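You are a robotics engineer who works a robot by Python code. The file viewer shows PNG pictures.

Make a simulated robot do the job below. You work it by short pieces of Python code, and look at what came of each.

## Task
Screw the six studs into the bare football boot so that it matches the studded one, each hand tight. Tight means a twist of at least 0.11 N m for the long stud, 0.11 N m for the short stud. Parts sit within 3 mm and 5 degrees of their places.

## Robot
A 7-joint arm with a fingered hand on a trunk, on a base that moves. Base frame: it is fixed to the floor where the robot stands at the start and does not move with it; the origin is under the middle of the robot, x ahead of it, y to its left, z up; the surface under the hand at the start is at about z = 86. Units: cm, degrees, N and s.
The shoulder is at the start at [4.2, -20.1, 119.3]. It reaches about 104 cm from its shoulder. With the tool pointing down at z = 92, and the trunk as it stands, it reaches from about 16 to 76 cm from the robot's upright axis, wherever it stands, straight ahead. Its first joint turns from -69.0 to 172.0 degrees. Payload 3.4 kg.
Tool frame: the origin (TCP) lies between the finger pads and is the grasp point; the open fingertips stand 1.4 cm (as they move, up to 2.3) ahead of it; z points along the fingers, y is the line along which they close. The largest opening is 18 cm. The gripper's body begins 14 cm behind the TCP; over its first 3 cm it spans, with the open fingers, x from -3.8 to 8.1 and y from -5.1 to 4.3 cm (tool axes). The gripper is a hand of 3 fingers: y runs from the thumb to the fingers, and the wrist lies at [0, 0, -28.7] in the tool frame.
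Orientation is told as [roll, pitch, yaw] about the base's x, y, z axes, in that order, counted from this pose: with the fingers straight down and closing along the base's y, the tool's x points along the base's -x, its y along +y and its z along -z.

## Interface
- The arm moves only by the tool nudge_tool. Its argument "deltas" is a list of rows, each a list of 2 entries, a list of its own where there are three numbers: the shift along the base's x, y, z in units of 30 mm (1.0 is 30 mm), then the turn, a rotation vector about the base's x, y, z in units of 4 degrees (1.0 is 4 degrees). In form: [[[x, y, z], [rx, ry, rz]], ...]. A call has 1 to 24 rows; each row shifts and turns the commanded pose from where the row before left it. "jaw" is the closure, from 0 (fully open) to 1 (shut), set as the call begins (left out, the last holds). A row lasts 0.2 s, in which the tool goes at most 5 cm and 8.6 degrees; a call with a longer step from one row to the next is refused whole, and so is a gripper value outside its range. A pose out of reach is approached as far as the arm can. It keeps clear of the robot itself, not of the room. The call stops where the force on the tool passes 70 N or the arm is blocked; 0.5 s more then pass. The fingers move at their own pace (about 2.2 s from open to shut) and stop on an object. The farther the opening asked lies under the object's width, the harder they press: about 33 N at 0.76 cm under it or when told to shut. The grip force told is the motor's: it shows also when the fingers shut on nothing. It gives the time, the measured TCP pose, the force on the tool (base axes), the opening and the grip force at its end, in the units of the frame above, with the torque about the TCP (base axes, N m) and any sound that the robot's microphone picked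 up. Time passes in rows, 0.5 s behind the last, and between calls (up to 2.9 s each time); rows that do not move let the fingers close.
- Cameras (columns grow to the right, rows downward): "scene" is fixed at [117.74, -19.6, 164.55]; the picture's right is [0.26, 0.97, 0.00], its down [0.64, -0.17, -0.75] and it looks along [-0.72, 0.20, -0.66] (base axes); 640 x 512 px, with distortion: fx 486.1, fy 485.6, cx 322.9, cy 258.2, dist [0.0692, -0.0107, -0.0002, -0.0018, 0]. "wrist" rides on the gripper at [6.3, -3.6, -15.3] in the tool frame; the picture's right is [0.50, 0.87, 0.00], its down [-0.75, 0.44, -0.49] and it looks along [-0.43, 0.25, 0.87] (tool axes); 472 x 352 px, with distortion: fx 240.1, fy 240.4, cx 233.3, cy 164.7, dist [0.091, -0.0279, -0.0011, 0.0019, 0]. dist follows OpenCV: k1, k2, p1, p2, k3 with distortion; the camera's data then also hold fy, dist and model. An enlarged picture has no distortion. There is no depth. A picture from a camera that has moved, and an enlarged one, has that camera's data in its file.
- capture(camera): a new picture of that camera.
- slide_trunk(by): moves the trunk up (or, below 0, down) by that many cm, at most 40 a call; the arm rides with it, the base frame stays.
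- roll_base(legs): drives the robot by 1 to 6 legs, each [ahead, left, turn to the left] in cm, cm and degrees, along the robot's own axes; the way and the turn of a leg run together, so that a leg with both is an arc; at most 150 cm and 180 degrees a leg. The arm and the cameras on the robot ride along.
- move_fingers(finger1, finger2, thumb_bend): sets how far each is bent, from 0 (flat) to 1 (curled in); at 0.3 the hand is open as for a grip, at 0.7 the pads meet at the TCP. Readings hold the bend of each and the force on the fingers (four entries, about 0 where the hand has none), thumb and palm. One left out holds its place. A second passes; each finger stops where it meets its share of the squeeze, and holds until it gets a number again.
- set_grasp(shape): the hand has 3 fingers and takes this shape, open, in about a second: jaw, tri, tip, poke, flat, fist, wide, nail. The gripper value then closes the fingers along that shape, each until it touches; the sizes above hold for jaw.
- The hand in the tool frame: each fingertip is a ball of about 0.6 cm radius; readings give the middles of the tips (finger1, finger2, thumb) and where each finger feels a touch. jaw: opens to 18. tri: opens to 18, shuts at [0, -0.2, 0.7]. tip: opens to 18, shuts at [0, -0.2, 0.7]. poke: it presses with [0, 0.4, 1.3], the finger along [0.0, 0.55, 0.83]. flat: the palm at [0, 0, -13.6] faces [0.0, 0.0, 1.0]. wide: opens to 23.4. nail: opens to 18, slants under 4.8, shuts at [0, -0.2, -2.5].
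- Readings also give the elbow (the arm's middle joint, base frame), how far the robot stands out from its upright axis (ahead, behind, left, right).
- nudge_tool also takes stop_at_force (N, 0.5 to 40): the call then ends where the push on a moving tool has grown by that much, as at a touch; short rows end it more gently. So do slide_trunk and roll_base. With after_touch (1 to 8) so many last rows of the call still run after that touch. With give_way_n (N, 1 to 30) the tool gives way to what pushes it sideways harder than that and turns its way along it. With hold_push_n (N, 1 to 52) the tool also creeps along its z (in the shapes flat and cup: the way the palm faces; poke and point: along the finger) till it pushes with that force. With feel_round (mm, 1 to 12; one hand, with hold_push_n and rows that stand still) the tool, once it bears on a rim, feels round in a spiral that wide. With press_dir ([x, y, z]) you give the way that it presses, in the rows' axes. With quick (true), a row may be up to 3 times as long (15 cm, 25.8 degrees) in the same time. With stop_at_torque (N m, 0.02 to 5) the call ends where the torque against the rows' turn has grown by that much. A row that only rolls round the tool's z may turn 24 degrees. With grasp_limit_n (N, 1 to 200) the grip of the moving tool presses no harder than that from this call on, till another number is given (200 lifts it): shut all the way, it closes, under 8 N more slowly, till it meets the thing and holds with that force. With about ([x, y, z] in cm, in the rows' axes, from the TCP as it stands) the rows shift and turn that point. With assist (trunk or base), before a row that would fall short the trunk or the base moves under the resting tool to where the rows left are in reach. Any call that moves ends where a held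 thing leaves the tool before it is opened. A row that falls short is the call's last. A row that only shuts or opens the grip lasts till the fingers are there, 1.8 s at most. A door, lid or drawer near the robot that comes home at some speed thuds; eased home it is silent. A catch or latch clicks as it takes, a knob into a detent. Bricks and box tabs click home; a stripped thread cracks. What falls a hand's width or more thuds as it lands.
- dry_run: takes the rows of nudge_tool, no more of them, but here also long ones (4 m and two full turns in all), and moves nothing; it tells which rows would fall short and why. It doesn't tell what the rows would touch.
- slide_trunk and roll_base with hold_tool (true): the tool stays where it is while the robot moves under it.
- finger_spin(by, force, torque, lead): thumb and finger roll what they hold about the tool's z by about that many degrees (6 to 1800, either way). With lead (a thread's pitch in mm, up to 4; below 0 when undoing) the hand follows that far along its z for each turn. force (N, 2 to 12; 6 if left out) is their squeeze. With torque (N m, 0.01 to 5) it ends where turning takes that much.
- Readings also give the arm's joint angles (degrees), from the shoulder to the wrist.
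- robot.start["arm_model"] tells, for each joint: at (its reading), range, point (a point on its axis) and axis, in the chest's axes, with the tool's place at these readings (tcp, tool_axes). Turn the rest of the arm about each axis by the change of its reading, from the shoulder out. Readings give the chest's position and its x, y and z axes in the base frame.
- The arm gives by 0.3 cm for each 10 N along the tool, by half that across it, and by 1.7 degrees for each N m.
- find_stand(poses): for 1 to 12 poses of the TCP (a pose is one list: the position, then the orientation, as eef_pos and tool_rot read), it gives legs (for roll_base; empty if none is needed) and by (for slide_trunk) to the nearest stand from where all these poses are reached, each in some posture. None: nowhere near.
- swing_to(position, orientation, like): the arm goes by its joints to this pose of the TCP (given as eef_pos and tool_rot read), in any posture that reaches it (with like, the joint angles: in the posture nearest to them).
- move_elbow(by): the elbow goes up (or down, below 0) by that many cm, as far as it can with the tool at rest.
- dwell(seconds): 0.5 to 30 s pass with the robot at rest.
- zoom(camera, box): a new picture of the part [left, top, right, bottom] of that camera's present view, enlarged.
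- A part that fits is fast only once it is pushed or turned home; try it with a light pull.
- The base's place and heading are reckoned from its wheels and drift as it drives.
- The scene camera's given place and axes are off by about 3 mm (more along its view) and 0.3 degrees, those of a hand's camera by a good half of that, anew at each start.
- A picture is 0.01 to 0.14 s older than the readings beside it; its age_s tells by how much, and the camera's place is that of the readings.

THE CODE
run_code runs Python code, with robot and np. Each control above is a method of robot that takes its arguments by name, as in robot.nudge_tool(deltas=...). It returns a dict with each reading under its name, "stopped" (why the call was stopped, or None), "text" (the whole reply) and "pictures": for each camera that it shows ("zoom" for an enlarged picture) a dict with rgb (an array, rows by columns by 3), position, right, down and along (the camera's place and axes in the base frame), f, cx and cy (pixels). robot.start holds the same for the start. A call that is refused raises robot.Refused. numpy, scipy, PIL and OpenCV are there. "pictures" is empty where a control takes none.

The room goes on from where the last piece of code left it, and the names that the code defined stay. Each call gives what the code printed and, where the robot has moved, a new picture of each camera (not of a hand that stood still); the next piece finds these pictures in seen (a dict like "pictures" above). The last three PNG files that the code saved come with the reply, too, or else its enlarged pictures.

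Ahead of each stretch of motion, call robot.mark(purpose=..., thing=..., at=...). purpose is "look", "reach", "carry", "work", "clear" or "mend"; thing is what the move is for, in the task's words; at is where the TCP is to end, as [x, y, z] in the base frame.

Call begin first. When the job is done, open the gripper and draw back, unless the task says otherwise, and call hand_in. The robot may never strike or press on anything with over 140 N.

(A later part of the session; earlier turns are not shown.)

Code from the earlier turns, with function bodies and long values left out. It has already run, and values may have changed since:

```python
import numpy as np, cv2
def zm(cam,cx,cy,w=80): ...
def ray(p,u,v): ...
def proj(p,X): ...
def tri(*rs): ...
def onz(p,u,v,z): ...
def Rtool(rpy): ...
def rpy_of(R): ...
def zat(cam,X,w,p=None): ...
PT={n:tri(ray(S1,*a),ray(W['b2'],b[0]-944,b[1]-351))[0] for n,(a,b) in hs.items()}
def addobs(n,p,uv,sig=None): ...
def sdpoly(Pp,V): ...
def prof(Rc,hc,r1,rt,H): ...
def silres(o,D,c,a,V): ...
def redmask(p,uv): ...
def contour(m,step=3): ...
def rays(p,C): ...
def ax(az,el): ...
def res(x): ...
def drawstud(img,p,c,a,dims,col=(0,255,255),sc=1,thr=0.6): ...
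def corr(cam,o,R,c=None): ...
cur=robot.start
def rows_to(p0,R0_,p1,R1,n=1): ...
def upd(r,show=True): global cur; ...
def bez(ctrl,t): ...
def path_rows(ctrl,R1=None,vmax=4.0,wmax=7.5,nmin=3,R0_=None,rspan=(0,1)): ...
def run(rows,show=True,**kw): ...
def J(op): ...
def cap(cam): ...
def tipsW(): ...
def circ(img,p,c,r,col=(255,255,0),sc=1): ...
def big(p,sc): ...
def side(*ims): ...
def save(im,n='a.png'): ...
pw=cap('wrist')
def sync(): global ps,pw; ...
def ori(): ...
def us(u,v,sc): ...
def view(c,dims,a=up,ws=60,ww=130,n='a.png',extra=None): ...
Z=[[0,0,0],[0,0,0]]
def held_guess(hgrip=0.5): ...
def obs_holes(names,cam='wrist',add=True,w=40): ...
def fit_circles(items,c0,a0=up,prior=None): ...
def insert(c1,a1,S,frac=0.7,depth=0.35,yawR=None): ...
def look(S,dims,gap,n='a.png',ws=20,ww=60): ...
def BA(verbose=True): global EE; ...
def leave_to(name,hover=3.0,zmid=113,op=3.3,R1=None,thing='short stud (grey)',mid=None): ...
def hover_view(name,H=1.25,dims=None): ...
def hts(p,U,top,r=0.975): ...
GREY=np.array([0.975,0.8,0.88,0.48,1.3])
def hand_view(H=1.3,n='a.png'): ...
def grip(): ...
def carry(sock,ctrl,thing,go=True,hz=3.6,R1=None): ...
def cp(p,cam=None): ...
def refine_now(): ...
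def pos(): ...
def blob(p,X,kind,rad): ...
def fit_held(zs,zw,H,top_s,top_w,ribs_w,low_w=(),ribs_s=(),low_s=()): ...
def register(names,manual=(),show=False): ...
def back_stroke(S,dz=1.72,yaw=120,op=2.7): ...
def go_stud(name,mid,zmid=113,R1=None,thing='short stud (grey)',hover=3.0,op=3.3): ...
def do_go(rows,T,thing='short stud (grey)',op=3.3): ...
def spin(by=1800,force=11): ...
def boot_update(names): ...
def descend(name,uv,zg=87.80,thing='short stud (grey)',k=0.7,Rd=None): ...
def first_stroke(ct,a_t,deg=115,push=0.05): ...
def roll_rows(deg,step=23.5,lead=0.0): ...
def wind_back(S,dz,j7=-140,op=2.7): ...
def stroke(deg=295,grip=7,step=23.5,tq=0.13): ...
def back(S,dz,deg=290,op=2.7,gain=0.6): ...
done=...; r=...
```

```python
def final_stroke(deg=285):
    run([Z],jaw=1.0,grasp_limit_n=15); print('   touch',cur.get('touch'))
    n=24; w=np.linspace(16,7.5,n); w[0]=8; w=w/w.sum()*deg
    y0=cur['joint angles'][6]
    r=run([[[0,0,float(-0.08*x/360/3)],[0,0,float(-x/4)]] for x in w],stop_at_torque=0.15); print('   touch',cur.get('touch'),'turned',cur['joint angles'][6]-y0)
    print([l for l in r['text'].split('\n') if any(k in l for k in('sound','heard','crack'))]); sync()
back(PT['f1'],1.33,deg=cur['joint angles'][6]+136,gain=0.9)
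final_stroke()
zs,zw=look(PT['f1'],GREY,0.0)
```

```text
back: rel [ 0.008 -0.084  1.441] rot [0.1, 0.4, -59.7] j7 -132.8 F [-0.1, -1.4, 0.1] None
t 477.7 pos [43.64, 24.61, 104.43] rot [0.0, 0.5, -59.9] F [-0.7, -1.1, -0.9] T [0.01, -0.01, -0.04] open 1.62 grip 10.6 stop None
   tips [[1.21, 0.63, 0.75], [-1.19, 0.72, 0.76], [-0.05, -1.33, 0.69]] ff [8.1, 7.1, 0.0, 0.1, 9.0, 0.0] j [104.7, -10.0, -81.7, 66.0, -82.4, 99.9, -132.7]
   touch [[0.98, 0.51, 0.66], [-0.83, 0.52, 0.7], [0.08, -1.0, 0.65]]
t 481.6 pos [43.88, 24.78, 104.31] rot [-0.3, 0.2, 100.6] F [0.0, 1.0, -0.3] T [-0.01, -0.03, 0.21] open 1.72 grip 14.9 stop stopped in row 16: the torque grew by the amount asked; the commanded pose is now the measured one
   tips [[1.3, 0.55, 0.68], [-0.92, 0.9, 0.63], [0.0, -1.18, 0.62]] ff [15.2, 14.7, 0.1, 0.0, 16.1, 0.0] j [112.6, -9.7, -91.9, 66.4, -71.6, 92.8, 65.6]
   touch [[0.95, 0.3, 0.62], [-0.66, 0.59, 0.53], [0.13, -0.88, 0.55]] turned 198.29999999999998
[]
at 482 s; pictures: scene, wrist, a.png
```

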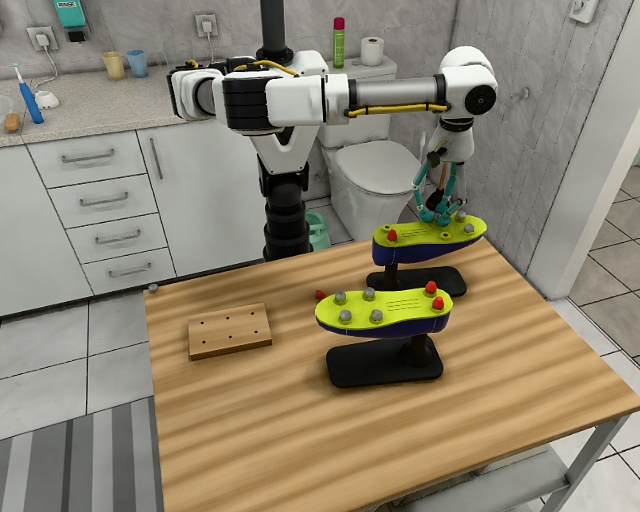

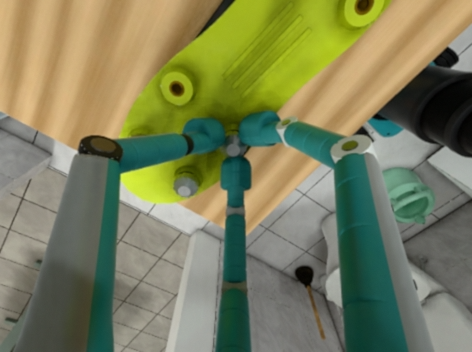

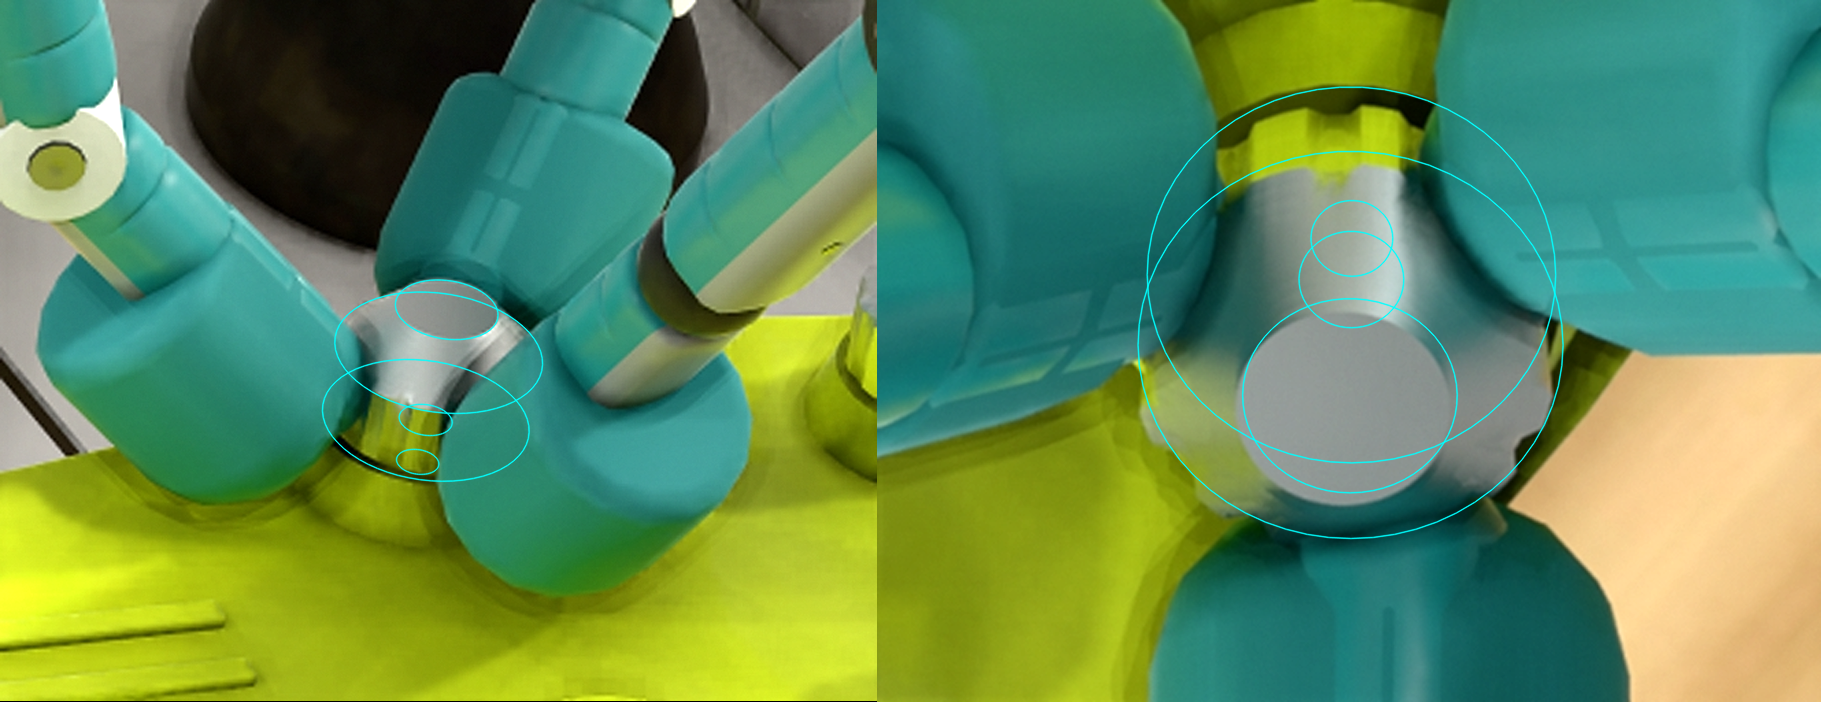

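```python
robot.mark(purpose='clear',thing='screwed-in stud',at=list(map(float,pos())))
run([Z],jaw=J(3.3),grasp_limit_n=7)
PT['g1'][:2]=[32.07,-36.38]
rows,T=go_stud('g1',[[40,0,120]],zmid=102)
do_go(rows,T)
zs,zw=hover_view('g1')
```

```text
t 482.9 pos [43.69, 24.78, 104.43] rot [-0.4, 0.1, 100.4] F [1.0, 0.6, 0.3] T [-0.01, -0.01, -0.03] open 3.43 grip 0.0 stop None
   tips [[1.93, 1.17, 0.71], [-1.84, 1.27, 0.71], [0.02, -2.17, 0.75]] ff [0.0, 0.0, 0.0, 0.0, 0.0, 0.0] j [112.6, -9.6, -91.9, 66.4, -71.6, 92.8, 65.8]
20 [[43.7, 24.8, 104.4], [43.7, 24.7, 105.2], [43.6, 24.1, 107.3], [43.2, 21.7, 110.1], [42.5, 17.8, 112.1], [41.8, 13.5, 113.1], [41.0, 9.1, 113.5], [40.2, 4.6, 113.5], [39.4, 0.2, 113.2], [38.5, -4.1, 112.6], [37.7, -8.5, 111.7], [36.9, -12.7, 110.6], [36.1, -16.9, 109.3], [35.2, -21.1, 107.7], [34.4, -25.1, 105.8], [33.6, -28.9, 103.6], [32.9, -32.4, 100.8], [32.3, -35.1, 97.3], [32.1, -36.2, 93.8], [32.1, -36.4, 91.5], [32.1, -36.4, 90.8]]
every row is in reach
fingertips at the last pose, as now bent (base frame): [[32.2, -38.8, 90.0], [30.2, -35.4, 90.0], [34.0, -35.4, 90.0]]
t 487.4 pos [32.05, -36.47, 90.63] rot [0.3, 0.2, 120.0] F [0.7, 0.5, 0.7] T [-0.03, 0.01, 0.02] open 3.44 grip 0.1 stop None
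   tips [[1.93, 1.17, 0.71], [-1.96, 1.12, 0.71], [0.02, -2.17, 0.75]] ff [0.0, 0.1, 0.0, 0.1, 0.0, 0.0] j [90.4, 91.5, -86.3, 126.0, -89.9, 90.9, 4.5]
(array([ 32.26 , -36.433,  90.687]), array([  0.187,  -0.05 , 120.001]))
at 487 s; pictures: scene, wrist, a.png
```

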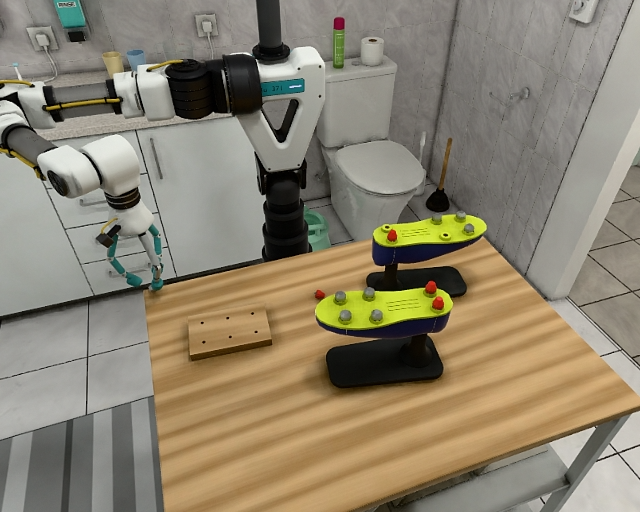

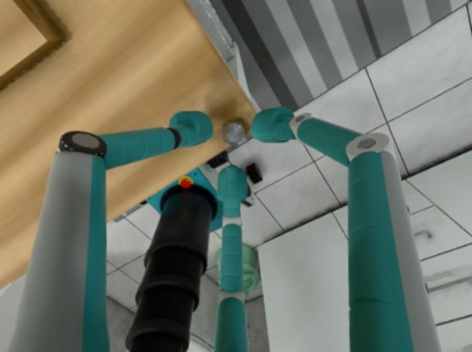

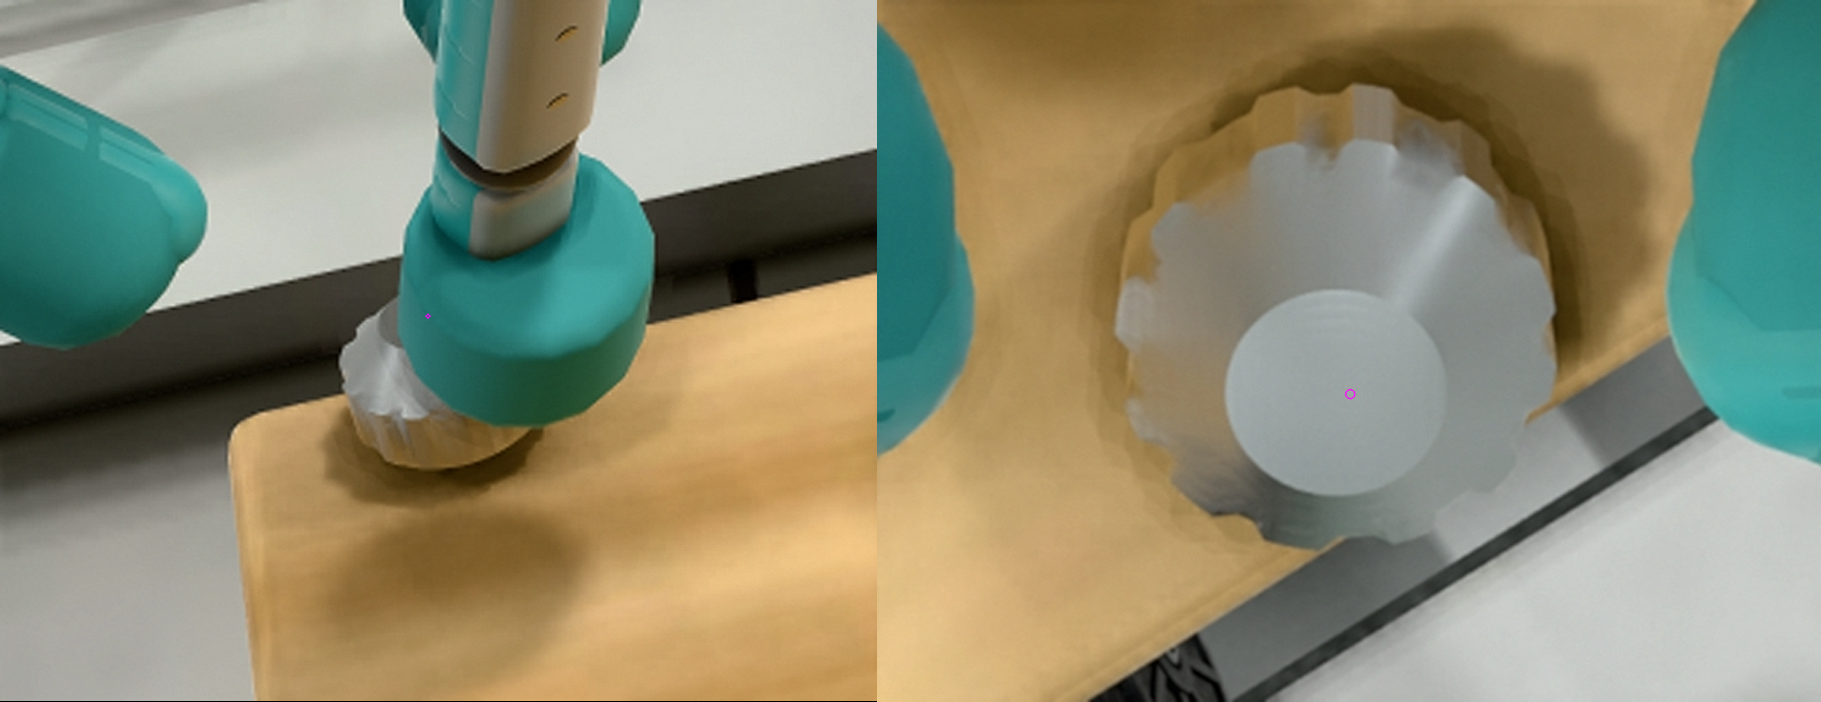

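```python
descend('g1',(1336,392.5),zg=87.8)
zs,zw=hand_view()
```

```text
offset [-0.07   0.058 -2.895]
t 489.2 pos [32.05, -36.33, 87.75] rot [0.3, 0.1, 120.0] F [0.4, 0.2, 0.2] T [-0.02, 0.01, -0.04] open 3.44 grip 0.0 stop None
   tips [[1.93, 1.17, 0.71], [-1.96, 1.12, 0.71], [0.02, -2.17, 0.75]] ff [0.1, 0.0, 0.0, 0.0, 0.0, 0.0] j [87.4, 91.4, -88.3, 126.0, -92.7, 86.8, 4.7]
(array([ 32.172, -36.296,  87.955]), array([  0.237,  -0.001, 120.042])) [ 32.106 -36.411  87.8  ]
at 489 s; pictures: scene, wrist, a.png
```

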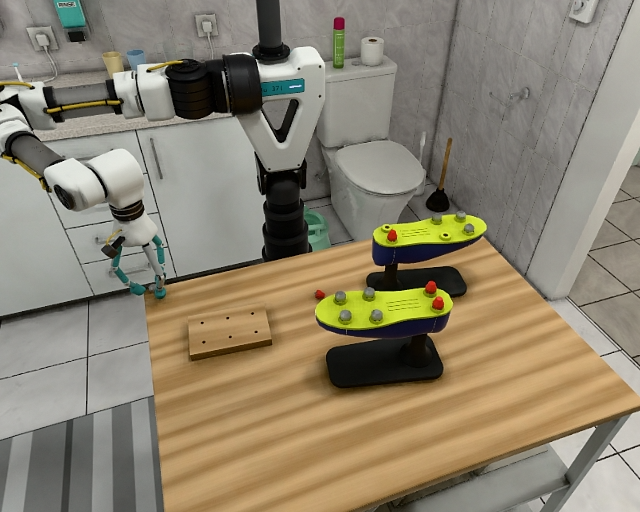

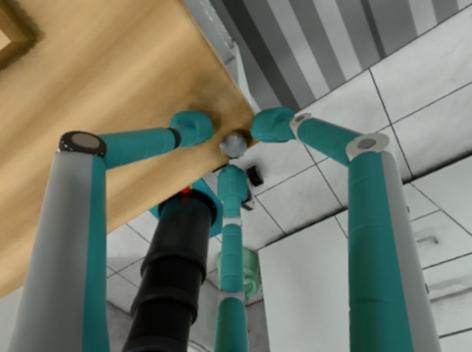

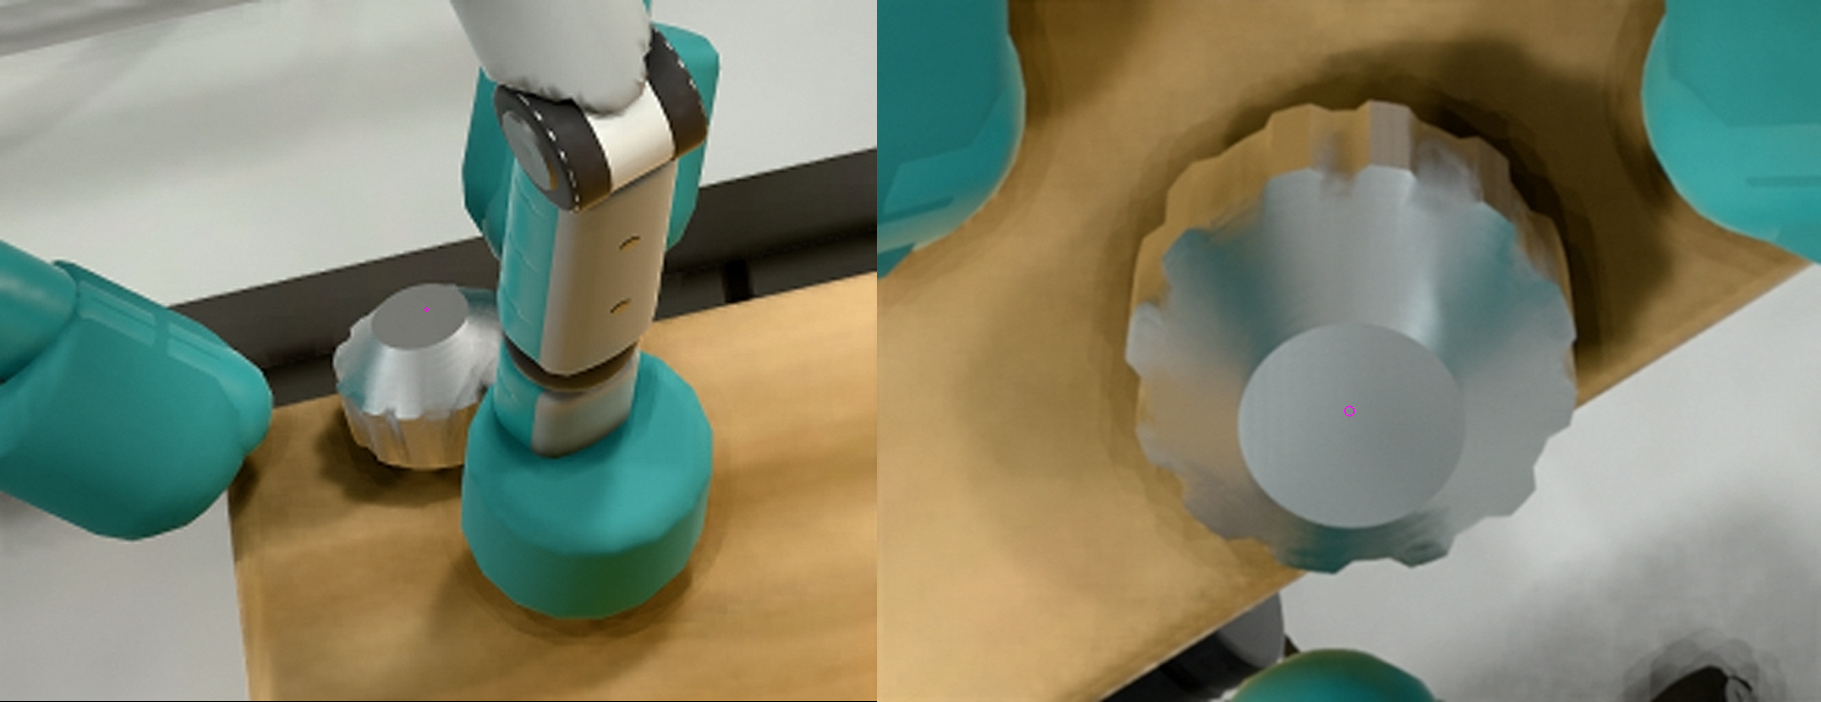

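```python
if grip():
    boot_update(['h1','f2'])
    carry('f2',[pos()+[0,0,14],[35,-22,116],[44,6,117]],'short stud (grey) to middle socket')
    zs,zw=hand_view()
    for n in ('h1',): print(n,proj(cp(pw),PT[n])[0])
```

```text
t 490.6 pos [32.05, -36.32, 87.76] rot [0.3, 0.2, 120.0] F [0.8, 0.8, -0.1] T [0.02, 0.0, 0.0] open 1.78 grip 6.7 stop None
   tips [[1.18, 0.67, 0.74], [-1.16, 0.7, 0.72], [0.05, -1.24, 0.56]] ff [6.4, 6.5, 0.1, 0.0, 6.0, 0.1] j [87.4, 91.4, -88.3, 126.0, -92.7, 86.8, 4.7]
[[0.78, 0.55, 0.78], [-0.93, 0.42, 0.75], [-0.01, -0.9, 0.65]]
h1 [320.825 256.189] [319.786 256.475] [0.606 1.013]
f2 [321.101 256.068] [320.719 256.411] [0.603 1.034]
boot turn -1.6381475853024166 res 0.003647125336055268 {'h1': [-0.27, 0.01], 'h2': [-0.28, -0.1], 'f1': [0.04, 0.01], 'f2': [0.03, -0.14], 'f3': [0.19, -0.0], 'f4': [0.18, -0.13]}
22 [[32.0, -36.3, 87.8], [32.1, -36.1, 90.5], [32.7, -33.5, 97.4], [34.1, -28.2, 103.5], [35.9, -21.5, 107.9], [37.9, -14.2, 110.9], [40.1, -6.5, 112.8], [42.4, 1.3, 113.7], [44.8, 9.1, 113.7], [47.1, 16.9, 112.5], [49.0, 23.2, 109.2], [49.2, 24.2, 106.7]]
t 495.6 pos [49.36, 23.98, 106.99] rot [-0.1, -0.1, 119.9] F [-0.5, 0.2, -0.9] T [0.02, 0.03, 0.0] open 1.59 grip 4.9 stop None
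   tips [[1.18, 0.67, 0.74], [-1.16, 0.7, 0.72], [-0.05, -1.45, 0.81]] ff [4.8, 4.2, 0.0, 0.1, 3.8, 0.0] j [111.7, -11.0, -92.0, 54.3, -72.3, 95.8, 36.0]
(array([ 49.444,  24.086, 106.864]), array([ -0.123,  -0.198, 119.969])) [[0.77, 0.46, 0.66], [-0.91, 0.35, 0.68], [0.02, -0.97, 0.72]]
h1 [380.103 126.429]
at 496 s; pictures: scene, wrist, a.png
```

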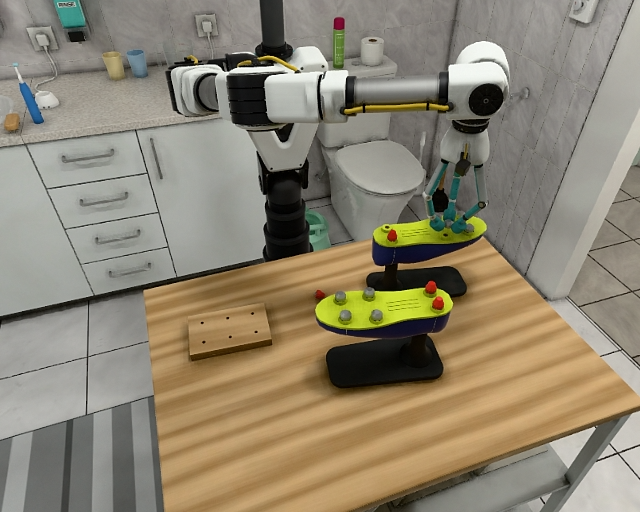

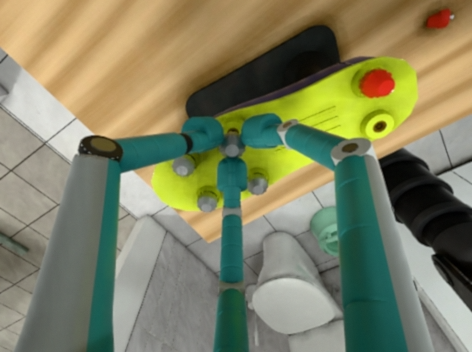

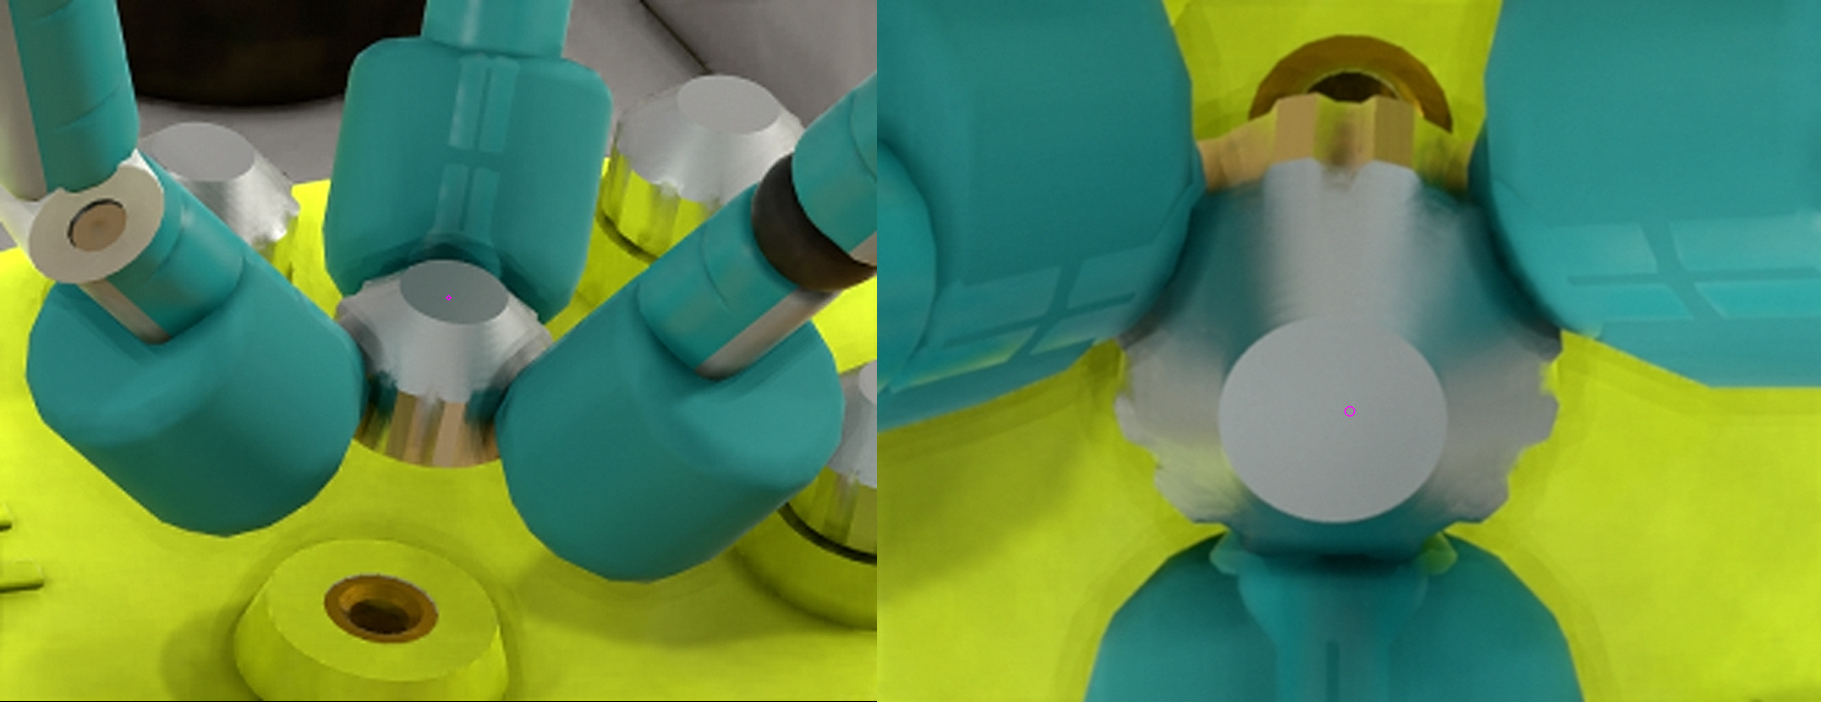

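```python
register(['h1'],manual=[('f2',zw,np.array(us(1351-877,127,2)))])
c1,a1=fit_held(zs,zw,1.3,(454,292),(1333,419),[(1275,165),(1312,158),(1370,160),(1412,170),(1116,402),(1123,432),(1156,487),(1192,520),(1480,520),(1508,495),(1550,435),(1558,405),(1560,345)],[(1280,103),(1315,94),(1375,96),(1412,105)],[(398,393),(418,398),(445,400),(463,400)],[(410,462),(438,467),(462,467)])
if np.degrees(np.arccos(a1[2]))<8:
    a_t=ori().T@a1
    ct=insert(c1,a1,PT['f2'],frac=0.85)
    zs,zw=look(PT['f2'],GREY,0.35,n='b.png')
```

```text
h1 [233.839 177.798] [238.503 175.986] [0.844 1.149]
reg res [ 0.  -0.2 -0.   0.2 -0.  -0.   0.3  0.  -0.3  0.1]
refined [ 49.443  24.058 106.876] [ -0.122  -0.196 119.987] e [-0.002 -0.001  0.018] [ 0.    -0.025  0.012]
c [ 49.453  24.122 105.594] a [-0.     0.001  1.   ] tilt 0.06918029020092237 res 0.007953186887587149 in tool [-0.046 -0.038  1.282]
t 498.8 pos [48.98, 23.98, 104.63] rot [-0.2, -0.2, 119.9] F [1.9, 2.0, -1.2] T [0.01, -0.02, -0.05] open 1.58 grip 4.6 stop stopped in row 13: the force on the tool changed by as much as was asked; the commanded pose now lies on the row's line, as far along as the tool got
   tips [[1.25, 0.64, 0.69], [-1.16, 0.7, 0.72], [-0.05, -1.45, 0.81]] ff [4.3, 3.9, 0.0, 0.1, 5.2, 0.0] j [110.2, -10.5, -92.8, 56.6, -73.2, 93.9, 37.3]
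tip rel socket [-0.178 -0.094 -0.219] rot [ -0.117  -0.166 119.972] [[0.82, 0.45, 0.69], [-0.76, 0.38, 0.75], [-0.02, -0.93, 0.73]]
at 499 s; pictures: scene, wrist, a.png, b.png
```

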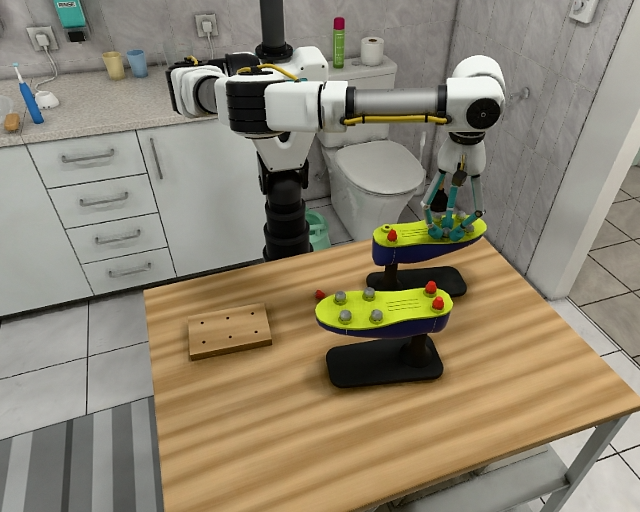

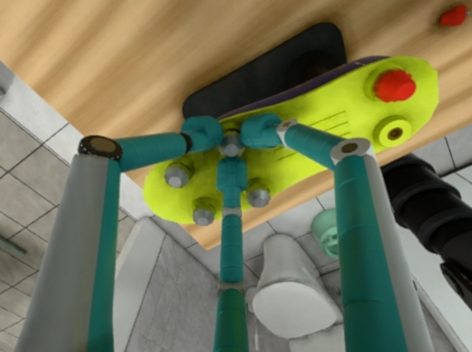

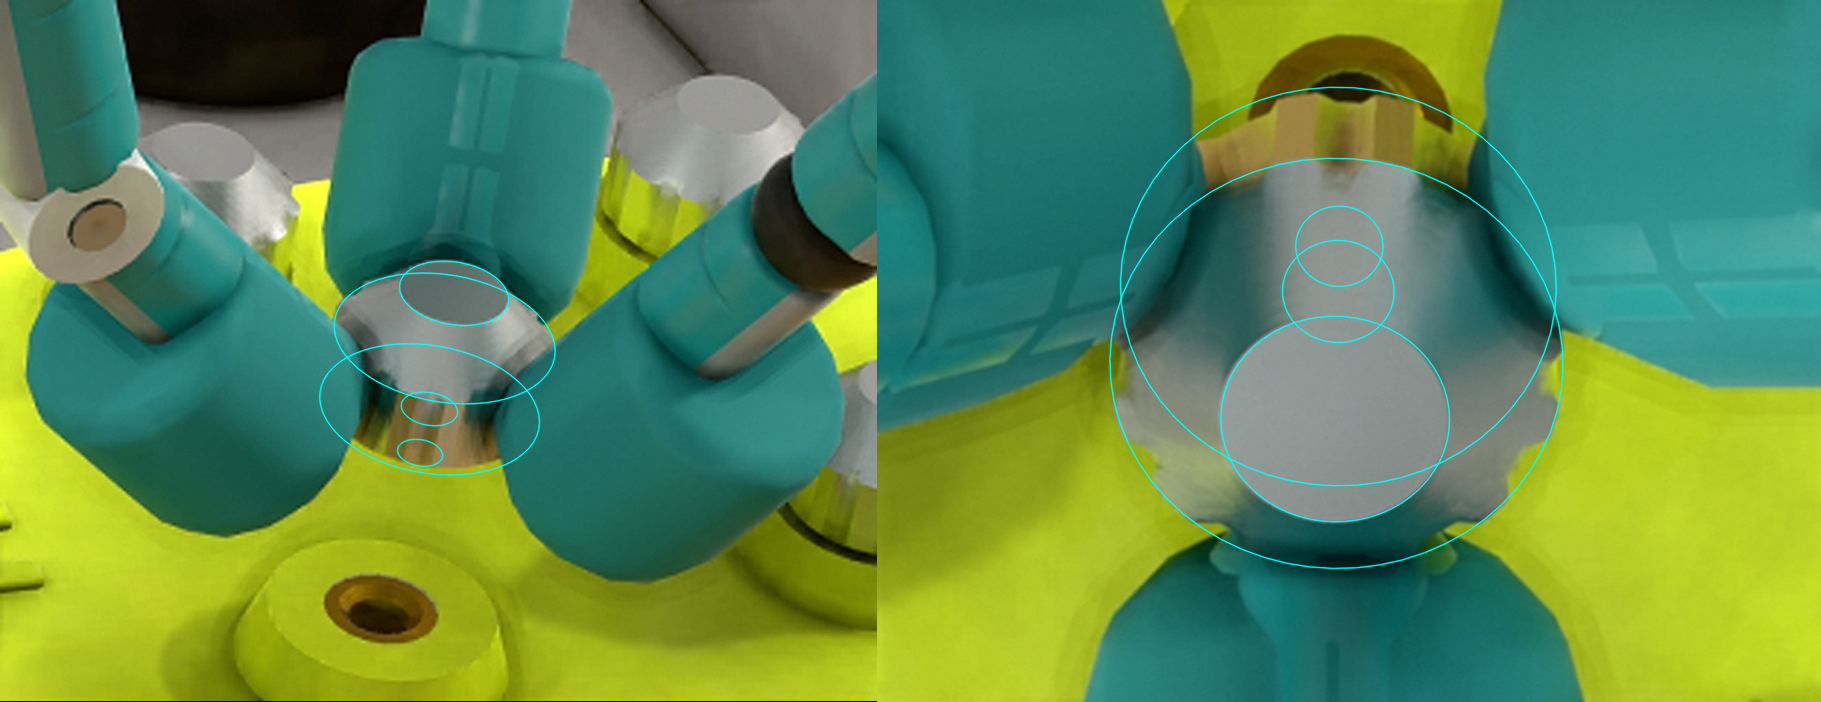

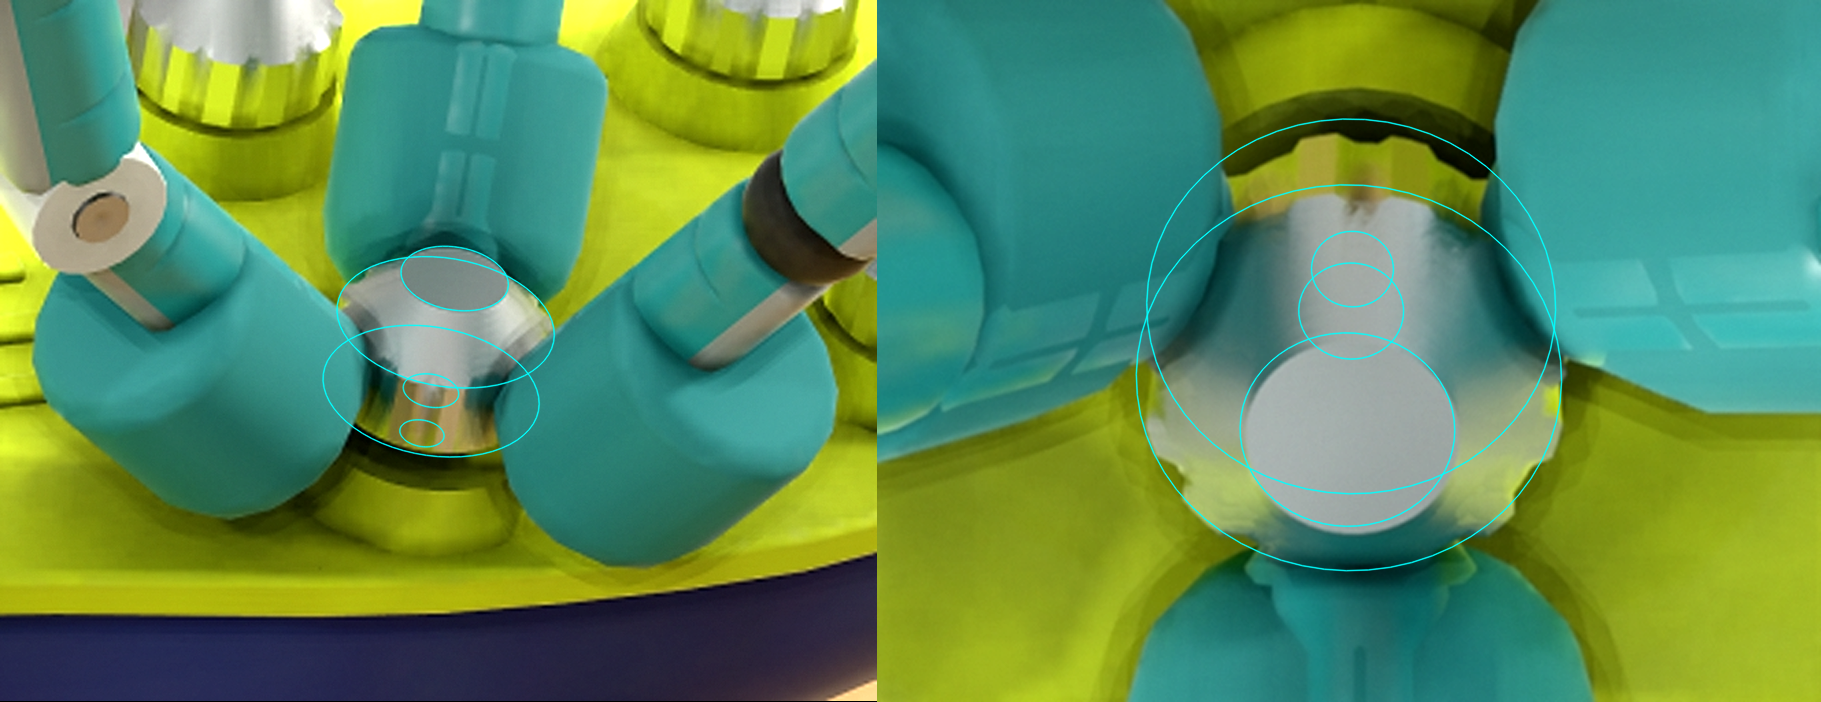

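```python
def first_stroke(ct,a_t,deg=115,push=0.05,lat=(0,0)):
    ab=ori()@(ct+a_t*1.0)
    n=int(np.ceil(deg/8.0))+1; w=np.ones(n); w[0]=w[-1]=0.5; w=w/w.sum()*deg
    rows=[[[lat[0]/3*(i==0),lat[1]/3*(i==0),float((-0.08*x/360-(push if i==0 else 0))/3)],[0,0,float(-x/4)]] for i,x in enumerate(w)]
    return run(rows,about=list(map(float,ab)),stop_at_torque=0.16)
robot.mark(purpose='work',thing='screw in the short stud (grey)',at=list(map(float,PT['f2']+[0,0,1.35])))
r=first_stroke(ct,a_t,120,lat=(0.07,0.07)); print(sync())
zs,zw=look(PT['f2'],GREY,0.33,n='b.png')
done=120
if not r['stopped'] and np.linalg.norm(r['wrist_force'])<5:
    for i in range(4):
        back(PT['f2'],1.28+0.35-done/360*0.08,deg=cur['joint angles'][6]+136,gain=0.7)
        r=stroke(290); sync(); done+=290
        if r['stopped']: break
print(done)
zs,zw=look(PT['f2'],GREY,0.35-done/360*0.08)
```

```text
t 502.5 pos [48.98, 24.19, 104.72] rot [-0.3, -0.5, 0.3] F [0.7, -0.7, -3.2] T [-0.01, -0.01, 0.01] open 1.76 grip 7.6 stop None
   tips [[1.25, 0.64, 0.69], [-1.19, 0.61, 0.66], [-0.05, -1.45, 0.81]] ff [4.8, 4.9, 0.0, 0.0, 6.0, 0.0] j [115.0, -11.3, -100.9, 56.7, -64.9, 89.6, 155.6]
(array([ 49.23 ,  24.353, 104.65 ]), array([-0.222, -0.577,  0.373]))
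back: rel [-0.131 -0.004  1.724] rot [-0.2, -0.1, -68.2] j7 -134.1 F [-0.7, 0.0, 0.1] None
t 508.3 pos [49.13, 24.24, 104.76] rot [-0.2, -0.2, -68.2] F [0.7, -0.2, -0.4] T [0.01, -0.03, 0.0] open 1.86 grip 4.7 stop None
   tips [[1.18, 0.84, 0.74], [-1.08, 0.7, 0.78], [-0.02, -1.57, 0.56]] ff [4.1, 4.7, 0.0, 0.0, 4.7, 0.0] j [105.7, -11.6, -85.0, 54.8, -81.7, 99.3, -134.3]
   touch [[0.95, 0.4, 0.68], [-0.87, 0.38, 0.7], [0.02, -1.13, 0.55]]
t 511.7 pos [49.05, 24.36, 104.64] rot [-0.3, -0.6, 1.7] F [-1.0, -0.7, 0.1] T [-0.02, 0.0, 0.04] open 1.66 grip 5.3 stop None
   tips [[1.18, 0.84, 0.74], [-1.26, 0.58, 0.75], [0.0, -1.47, 0.72]] ff [3.3, 4.4, 0.0, 0.1, 4.7, 0.0] j [114.7, -11.4, -100.5, 56.4, -65.3, 89.8, 154.1]
   touch [[0.77, 0.42, 0.67], [-0.84, 0.44, 0.7], [-0.11, -1.08, 0.7]]
back: rel [ 0.026 -0.134  1.601] rot [-0.3, -0.3, -68.2] j7 -134.3 F [0.0, 0.0, -0.4] None
t 517.8 pos [49.2, 24.05, 104.68] rot [-0.2, -0.3, -68.2] F [-0.6, -1.5, 0.2] T [-0.03, -0.04, 0.04] open 1.56 grip 5.7 stop None
   tips [[1.19, 0.71, 0.68], [-1.06, 0.7, 0.77], [0.07, -1.41, 0.7]] ff [4.8, 4.8, 0.1, 0.0, 5.2, 0.0] j [105.6, -11.4, -84.9, 55.2, -81.8, 99.2, -134.1]
   touch [[0.94, 0.56, 0.72], [-0.74, 0.38, 0.64], [0.09, -0.98, 0.73]]
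t 521.1 pos [49.09, 24.28, 104.53] rot [0.0, -0.4, 2.0] F [0.1, 0.8, -0.1] T [-0.02, -0.02, 0.02] open 1.62 grip 6.9 stop None
   tips [[1.19, 0.71, 0.68], [-1.06, 0.7, 0.77], [0.07, -1.41, 0.7]] ff [6.3, 6.4, 0.1, 0.0, 6.0, 0.0] j [113.4, -10.9, -99.1, 56.7, -67.0, 90.2, 154.0]
   touch [[0.93, 0.56, 0.69], [-0.79, 0.41, 0.71], [-0.06, -0.99, 0.65]]
back: rel [0.018 0.001 1.628] rot [0.1, -0.3, -67.9] j7 -134.4 F [0.0, -0.5, 0.3] None
t 526.4 pos [49.26, 24.16, 104.7] rot [0.1, -0.3, -68.0] F [-0.5, -0.6, -0.7] T [-0.03, 0.0, -0.01] open 1.58 grip 4.5 stop None
   tips [[1.3, 0.69, 0.72], [-1.14, 0.65, 0.62], [-0.03, -1.52, 0.69]] ff [4.0, 3.9, 0.0, 0.0, 4.5, 0.1] j [105.2, -11.3, -84.7, 55.3, -82.4, 99.1, -134.3]
   touch [[0.95, 0.47, 0.68], [-0.84, 0.42, 0.65], [0.05, -1.03, 0.71]]
t 529.8 pos [49.06, 24.23, 104.55] rot [-0.1, -0.3, 1.7] F [0.7, 0.0, -0.2] T [0.04, 0.03, -0.01] open 1.63 grip 7.0 stop None
   tips [[1.3, 0.69, 0.72], [-1.14, 0.65, 0.62], [-0.03, -1.46, 0.8]] ff [6.4, 6.2, 0.0, 0.0, 6.8, 0.1] j [113.3, -10.9, -98.9, 56.7, -67.2, 90.4, 154.4]
   touch [[0.92, 0.51, 0.72], [-0.82, 0.41, 0.68], [0.15, -0.97, 0.69]]
back: rel [-0.032 -0.054  1.401] rot [0.0, -0.4, -67.8] j7 -134.5 F [-1.0, -0.5, 0.4] None
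t 535.3 pos [49.03, 24.16, 104.43] rot [-0.2, -0.4, -68.0] F [-0.8, 0.6, 0.5] T [0.01, -0.02, -0.02] open 1.57 grip 7.3 stop None
   tips [[1.22, 0.66, 0.68], [-1.2, 0.71, 0.76], [0.01, -1.4, 0.7]] ff [5.8, 5.7, 0.0, 0.0, 6.7, 0.0] j [105.0, -11.5, -84.8, 55.2, -82.4, 99.3, -134.3]
   touch [[0.91, 0.47, 0.71], [-0.83, 0.51, 0.71], [-0.13, -1.02, 0.82]]
t 539.1 pos [49.21, 24.23, 104.52] rot [-0.2, -0.2, 2.3] F [-1.6, 1.6, 0.3] T [0.02, 0.0, -0.01] open 1.59 grip 7.2 stop None
   tips [[1.22, 0.66, 0.68], [-1.1, 0.75, 0.79], [-0.06, -1.31, 0.66]] ff [6.5, 6.2, 0.0, 0.0, 5.6, 0.1] j [114.9, -11.0, -100.5, 56.7, -65.0, 89.9, 153.4]
   touch [[0.92, 0.49, 0.66], [-0.74, 0.58, 0.64], [-0.04, -0.91, 0.71]]
1280
at 539 s; pictures: scene, wrist, b.png, a.png
```

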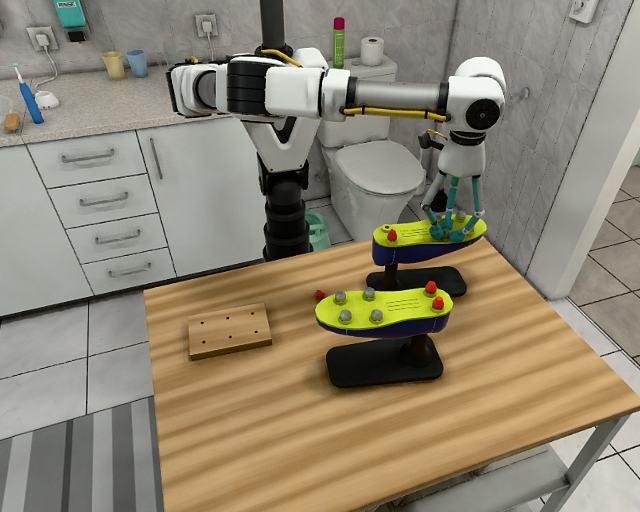

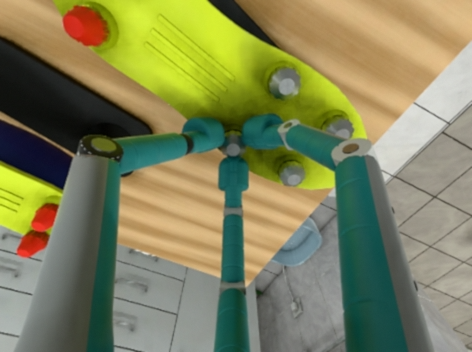

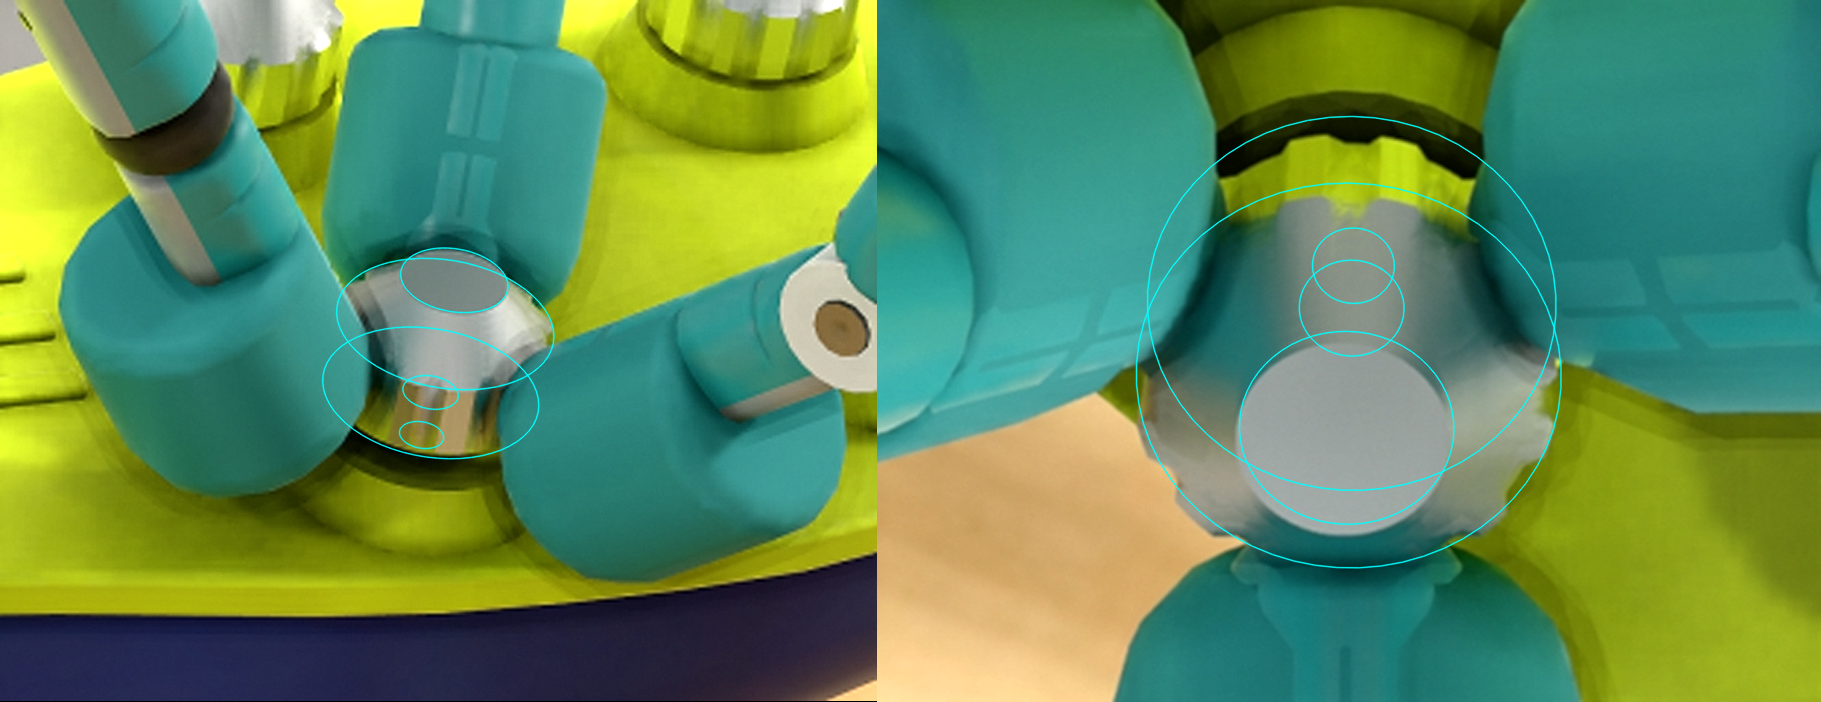

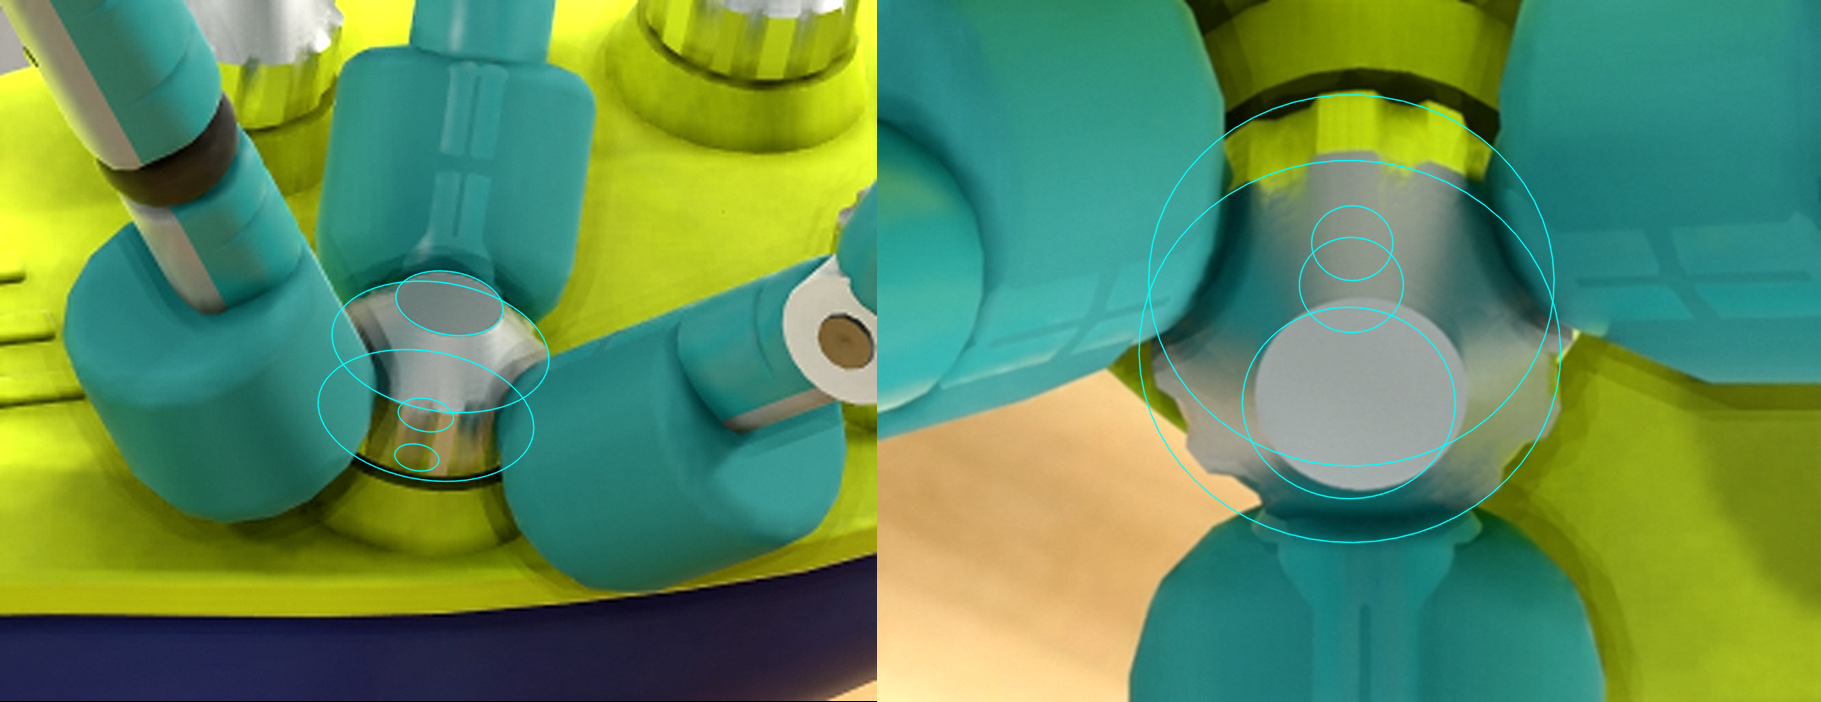

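```python
back(PT['f2'],1.30,deg=cur['joint angles'][6]+136,gain=0.8)
final_stroke()
zs,zw=look(PT['f2'],GREY,0.0)
```

```text
back: rel [ 0.008 -0.102  1.4  ] rot [-0.2, 0.0, -68.7] j7 -133.6 F [-0.5, 0.1, -0.2] None
t 545.1 pos [49.12, 24.14, 104.35] rot [-0.2, 0.0, -68.7] F [-2.6, -0.2, 0.1] T [-0.02, -0.01, 0.01] open 1.48 grip 15.1 stop None
   tips [[1.1, 0.67, 0.69], [-1.0, 0.79, 0.79], [0.02, -1.27, 0.67]] ff [12.7, 12.1, 0.1, 0.0, 15.2, 0.0] j [105.7, -11.2, -84.7, 55.4, -81.8, 99.2, -133.5]
   touch [[0.88, 0.55, 0.69], [-0.81, 0.5, 0.75], [0.05, -1.02, 0.71]]
t 549.3 pos [49.08, 24.24, 104.21] rot [-0.3, -0.5, 90.7] F [-0.9, 0.3, -0.3] T [0.03, 0.03, 0.25] open 1.52 grip 14.7 stop stopped in row 16: the torque grew by the amount asked; the commanded pose is now the measured one
   tips [[1.31, 0.54, 0.76], [-1.0, 0.79, 0.79], [-0.03, -1.21, 0.66]] ff [14.6, 16.4, 0.1, 0.1, 16.1, 0.0] j [109.0, -10.3, -92.6, 57.0, -74.3, 93.3, 66.9]
   touch [[0.89, 0.26, 0.7], [-0.79, 0.59, 0.71], [0.01, -0.9, 0.67]] turned 200.4
[]
at 549 s; pictures: scene, wrist, a.png
```

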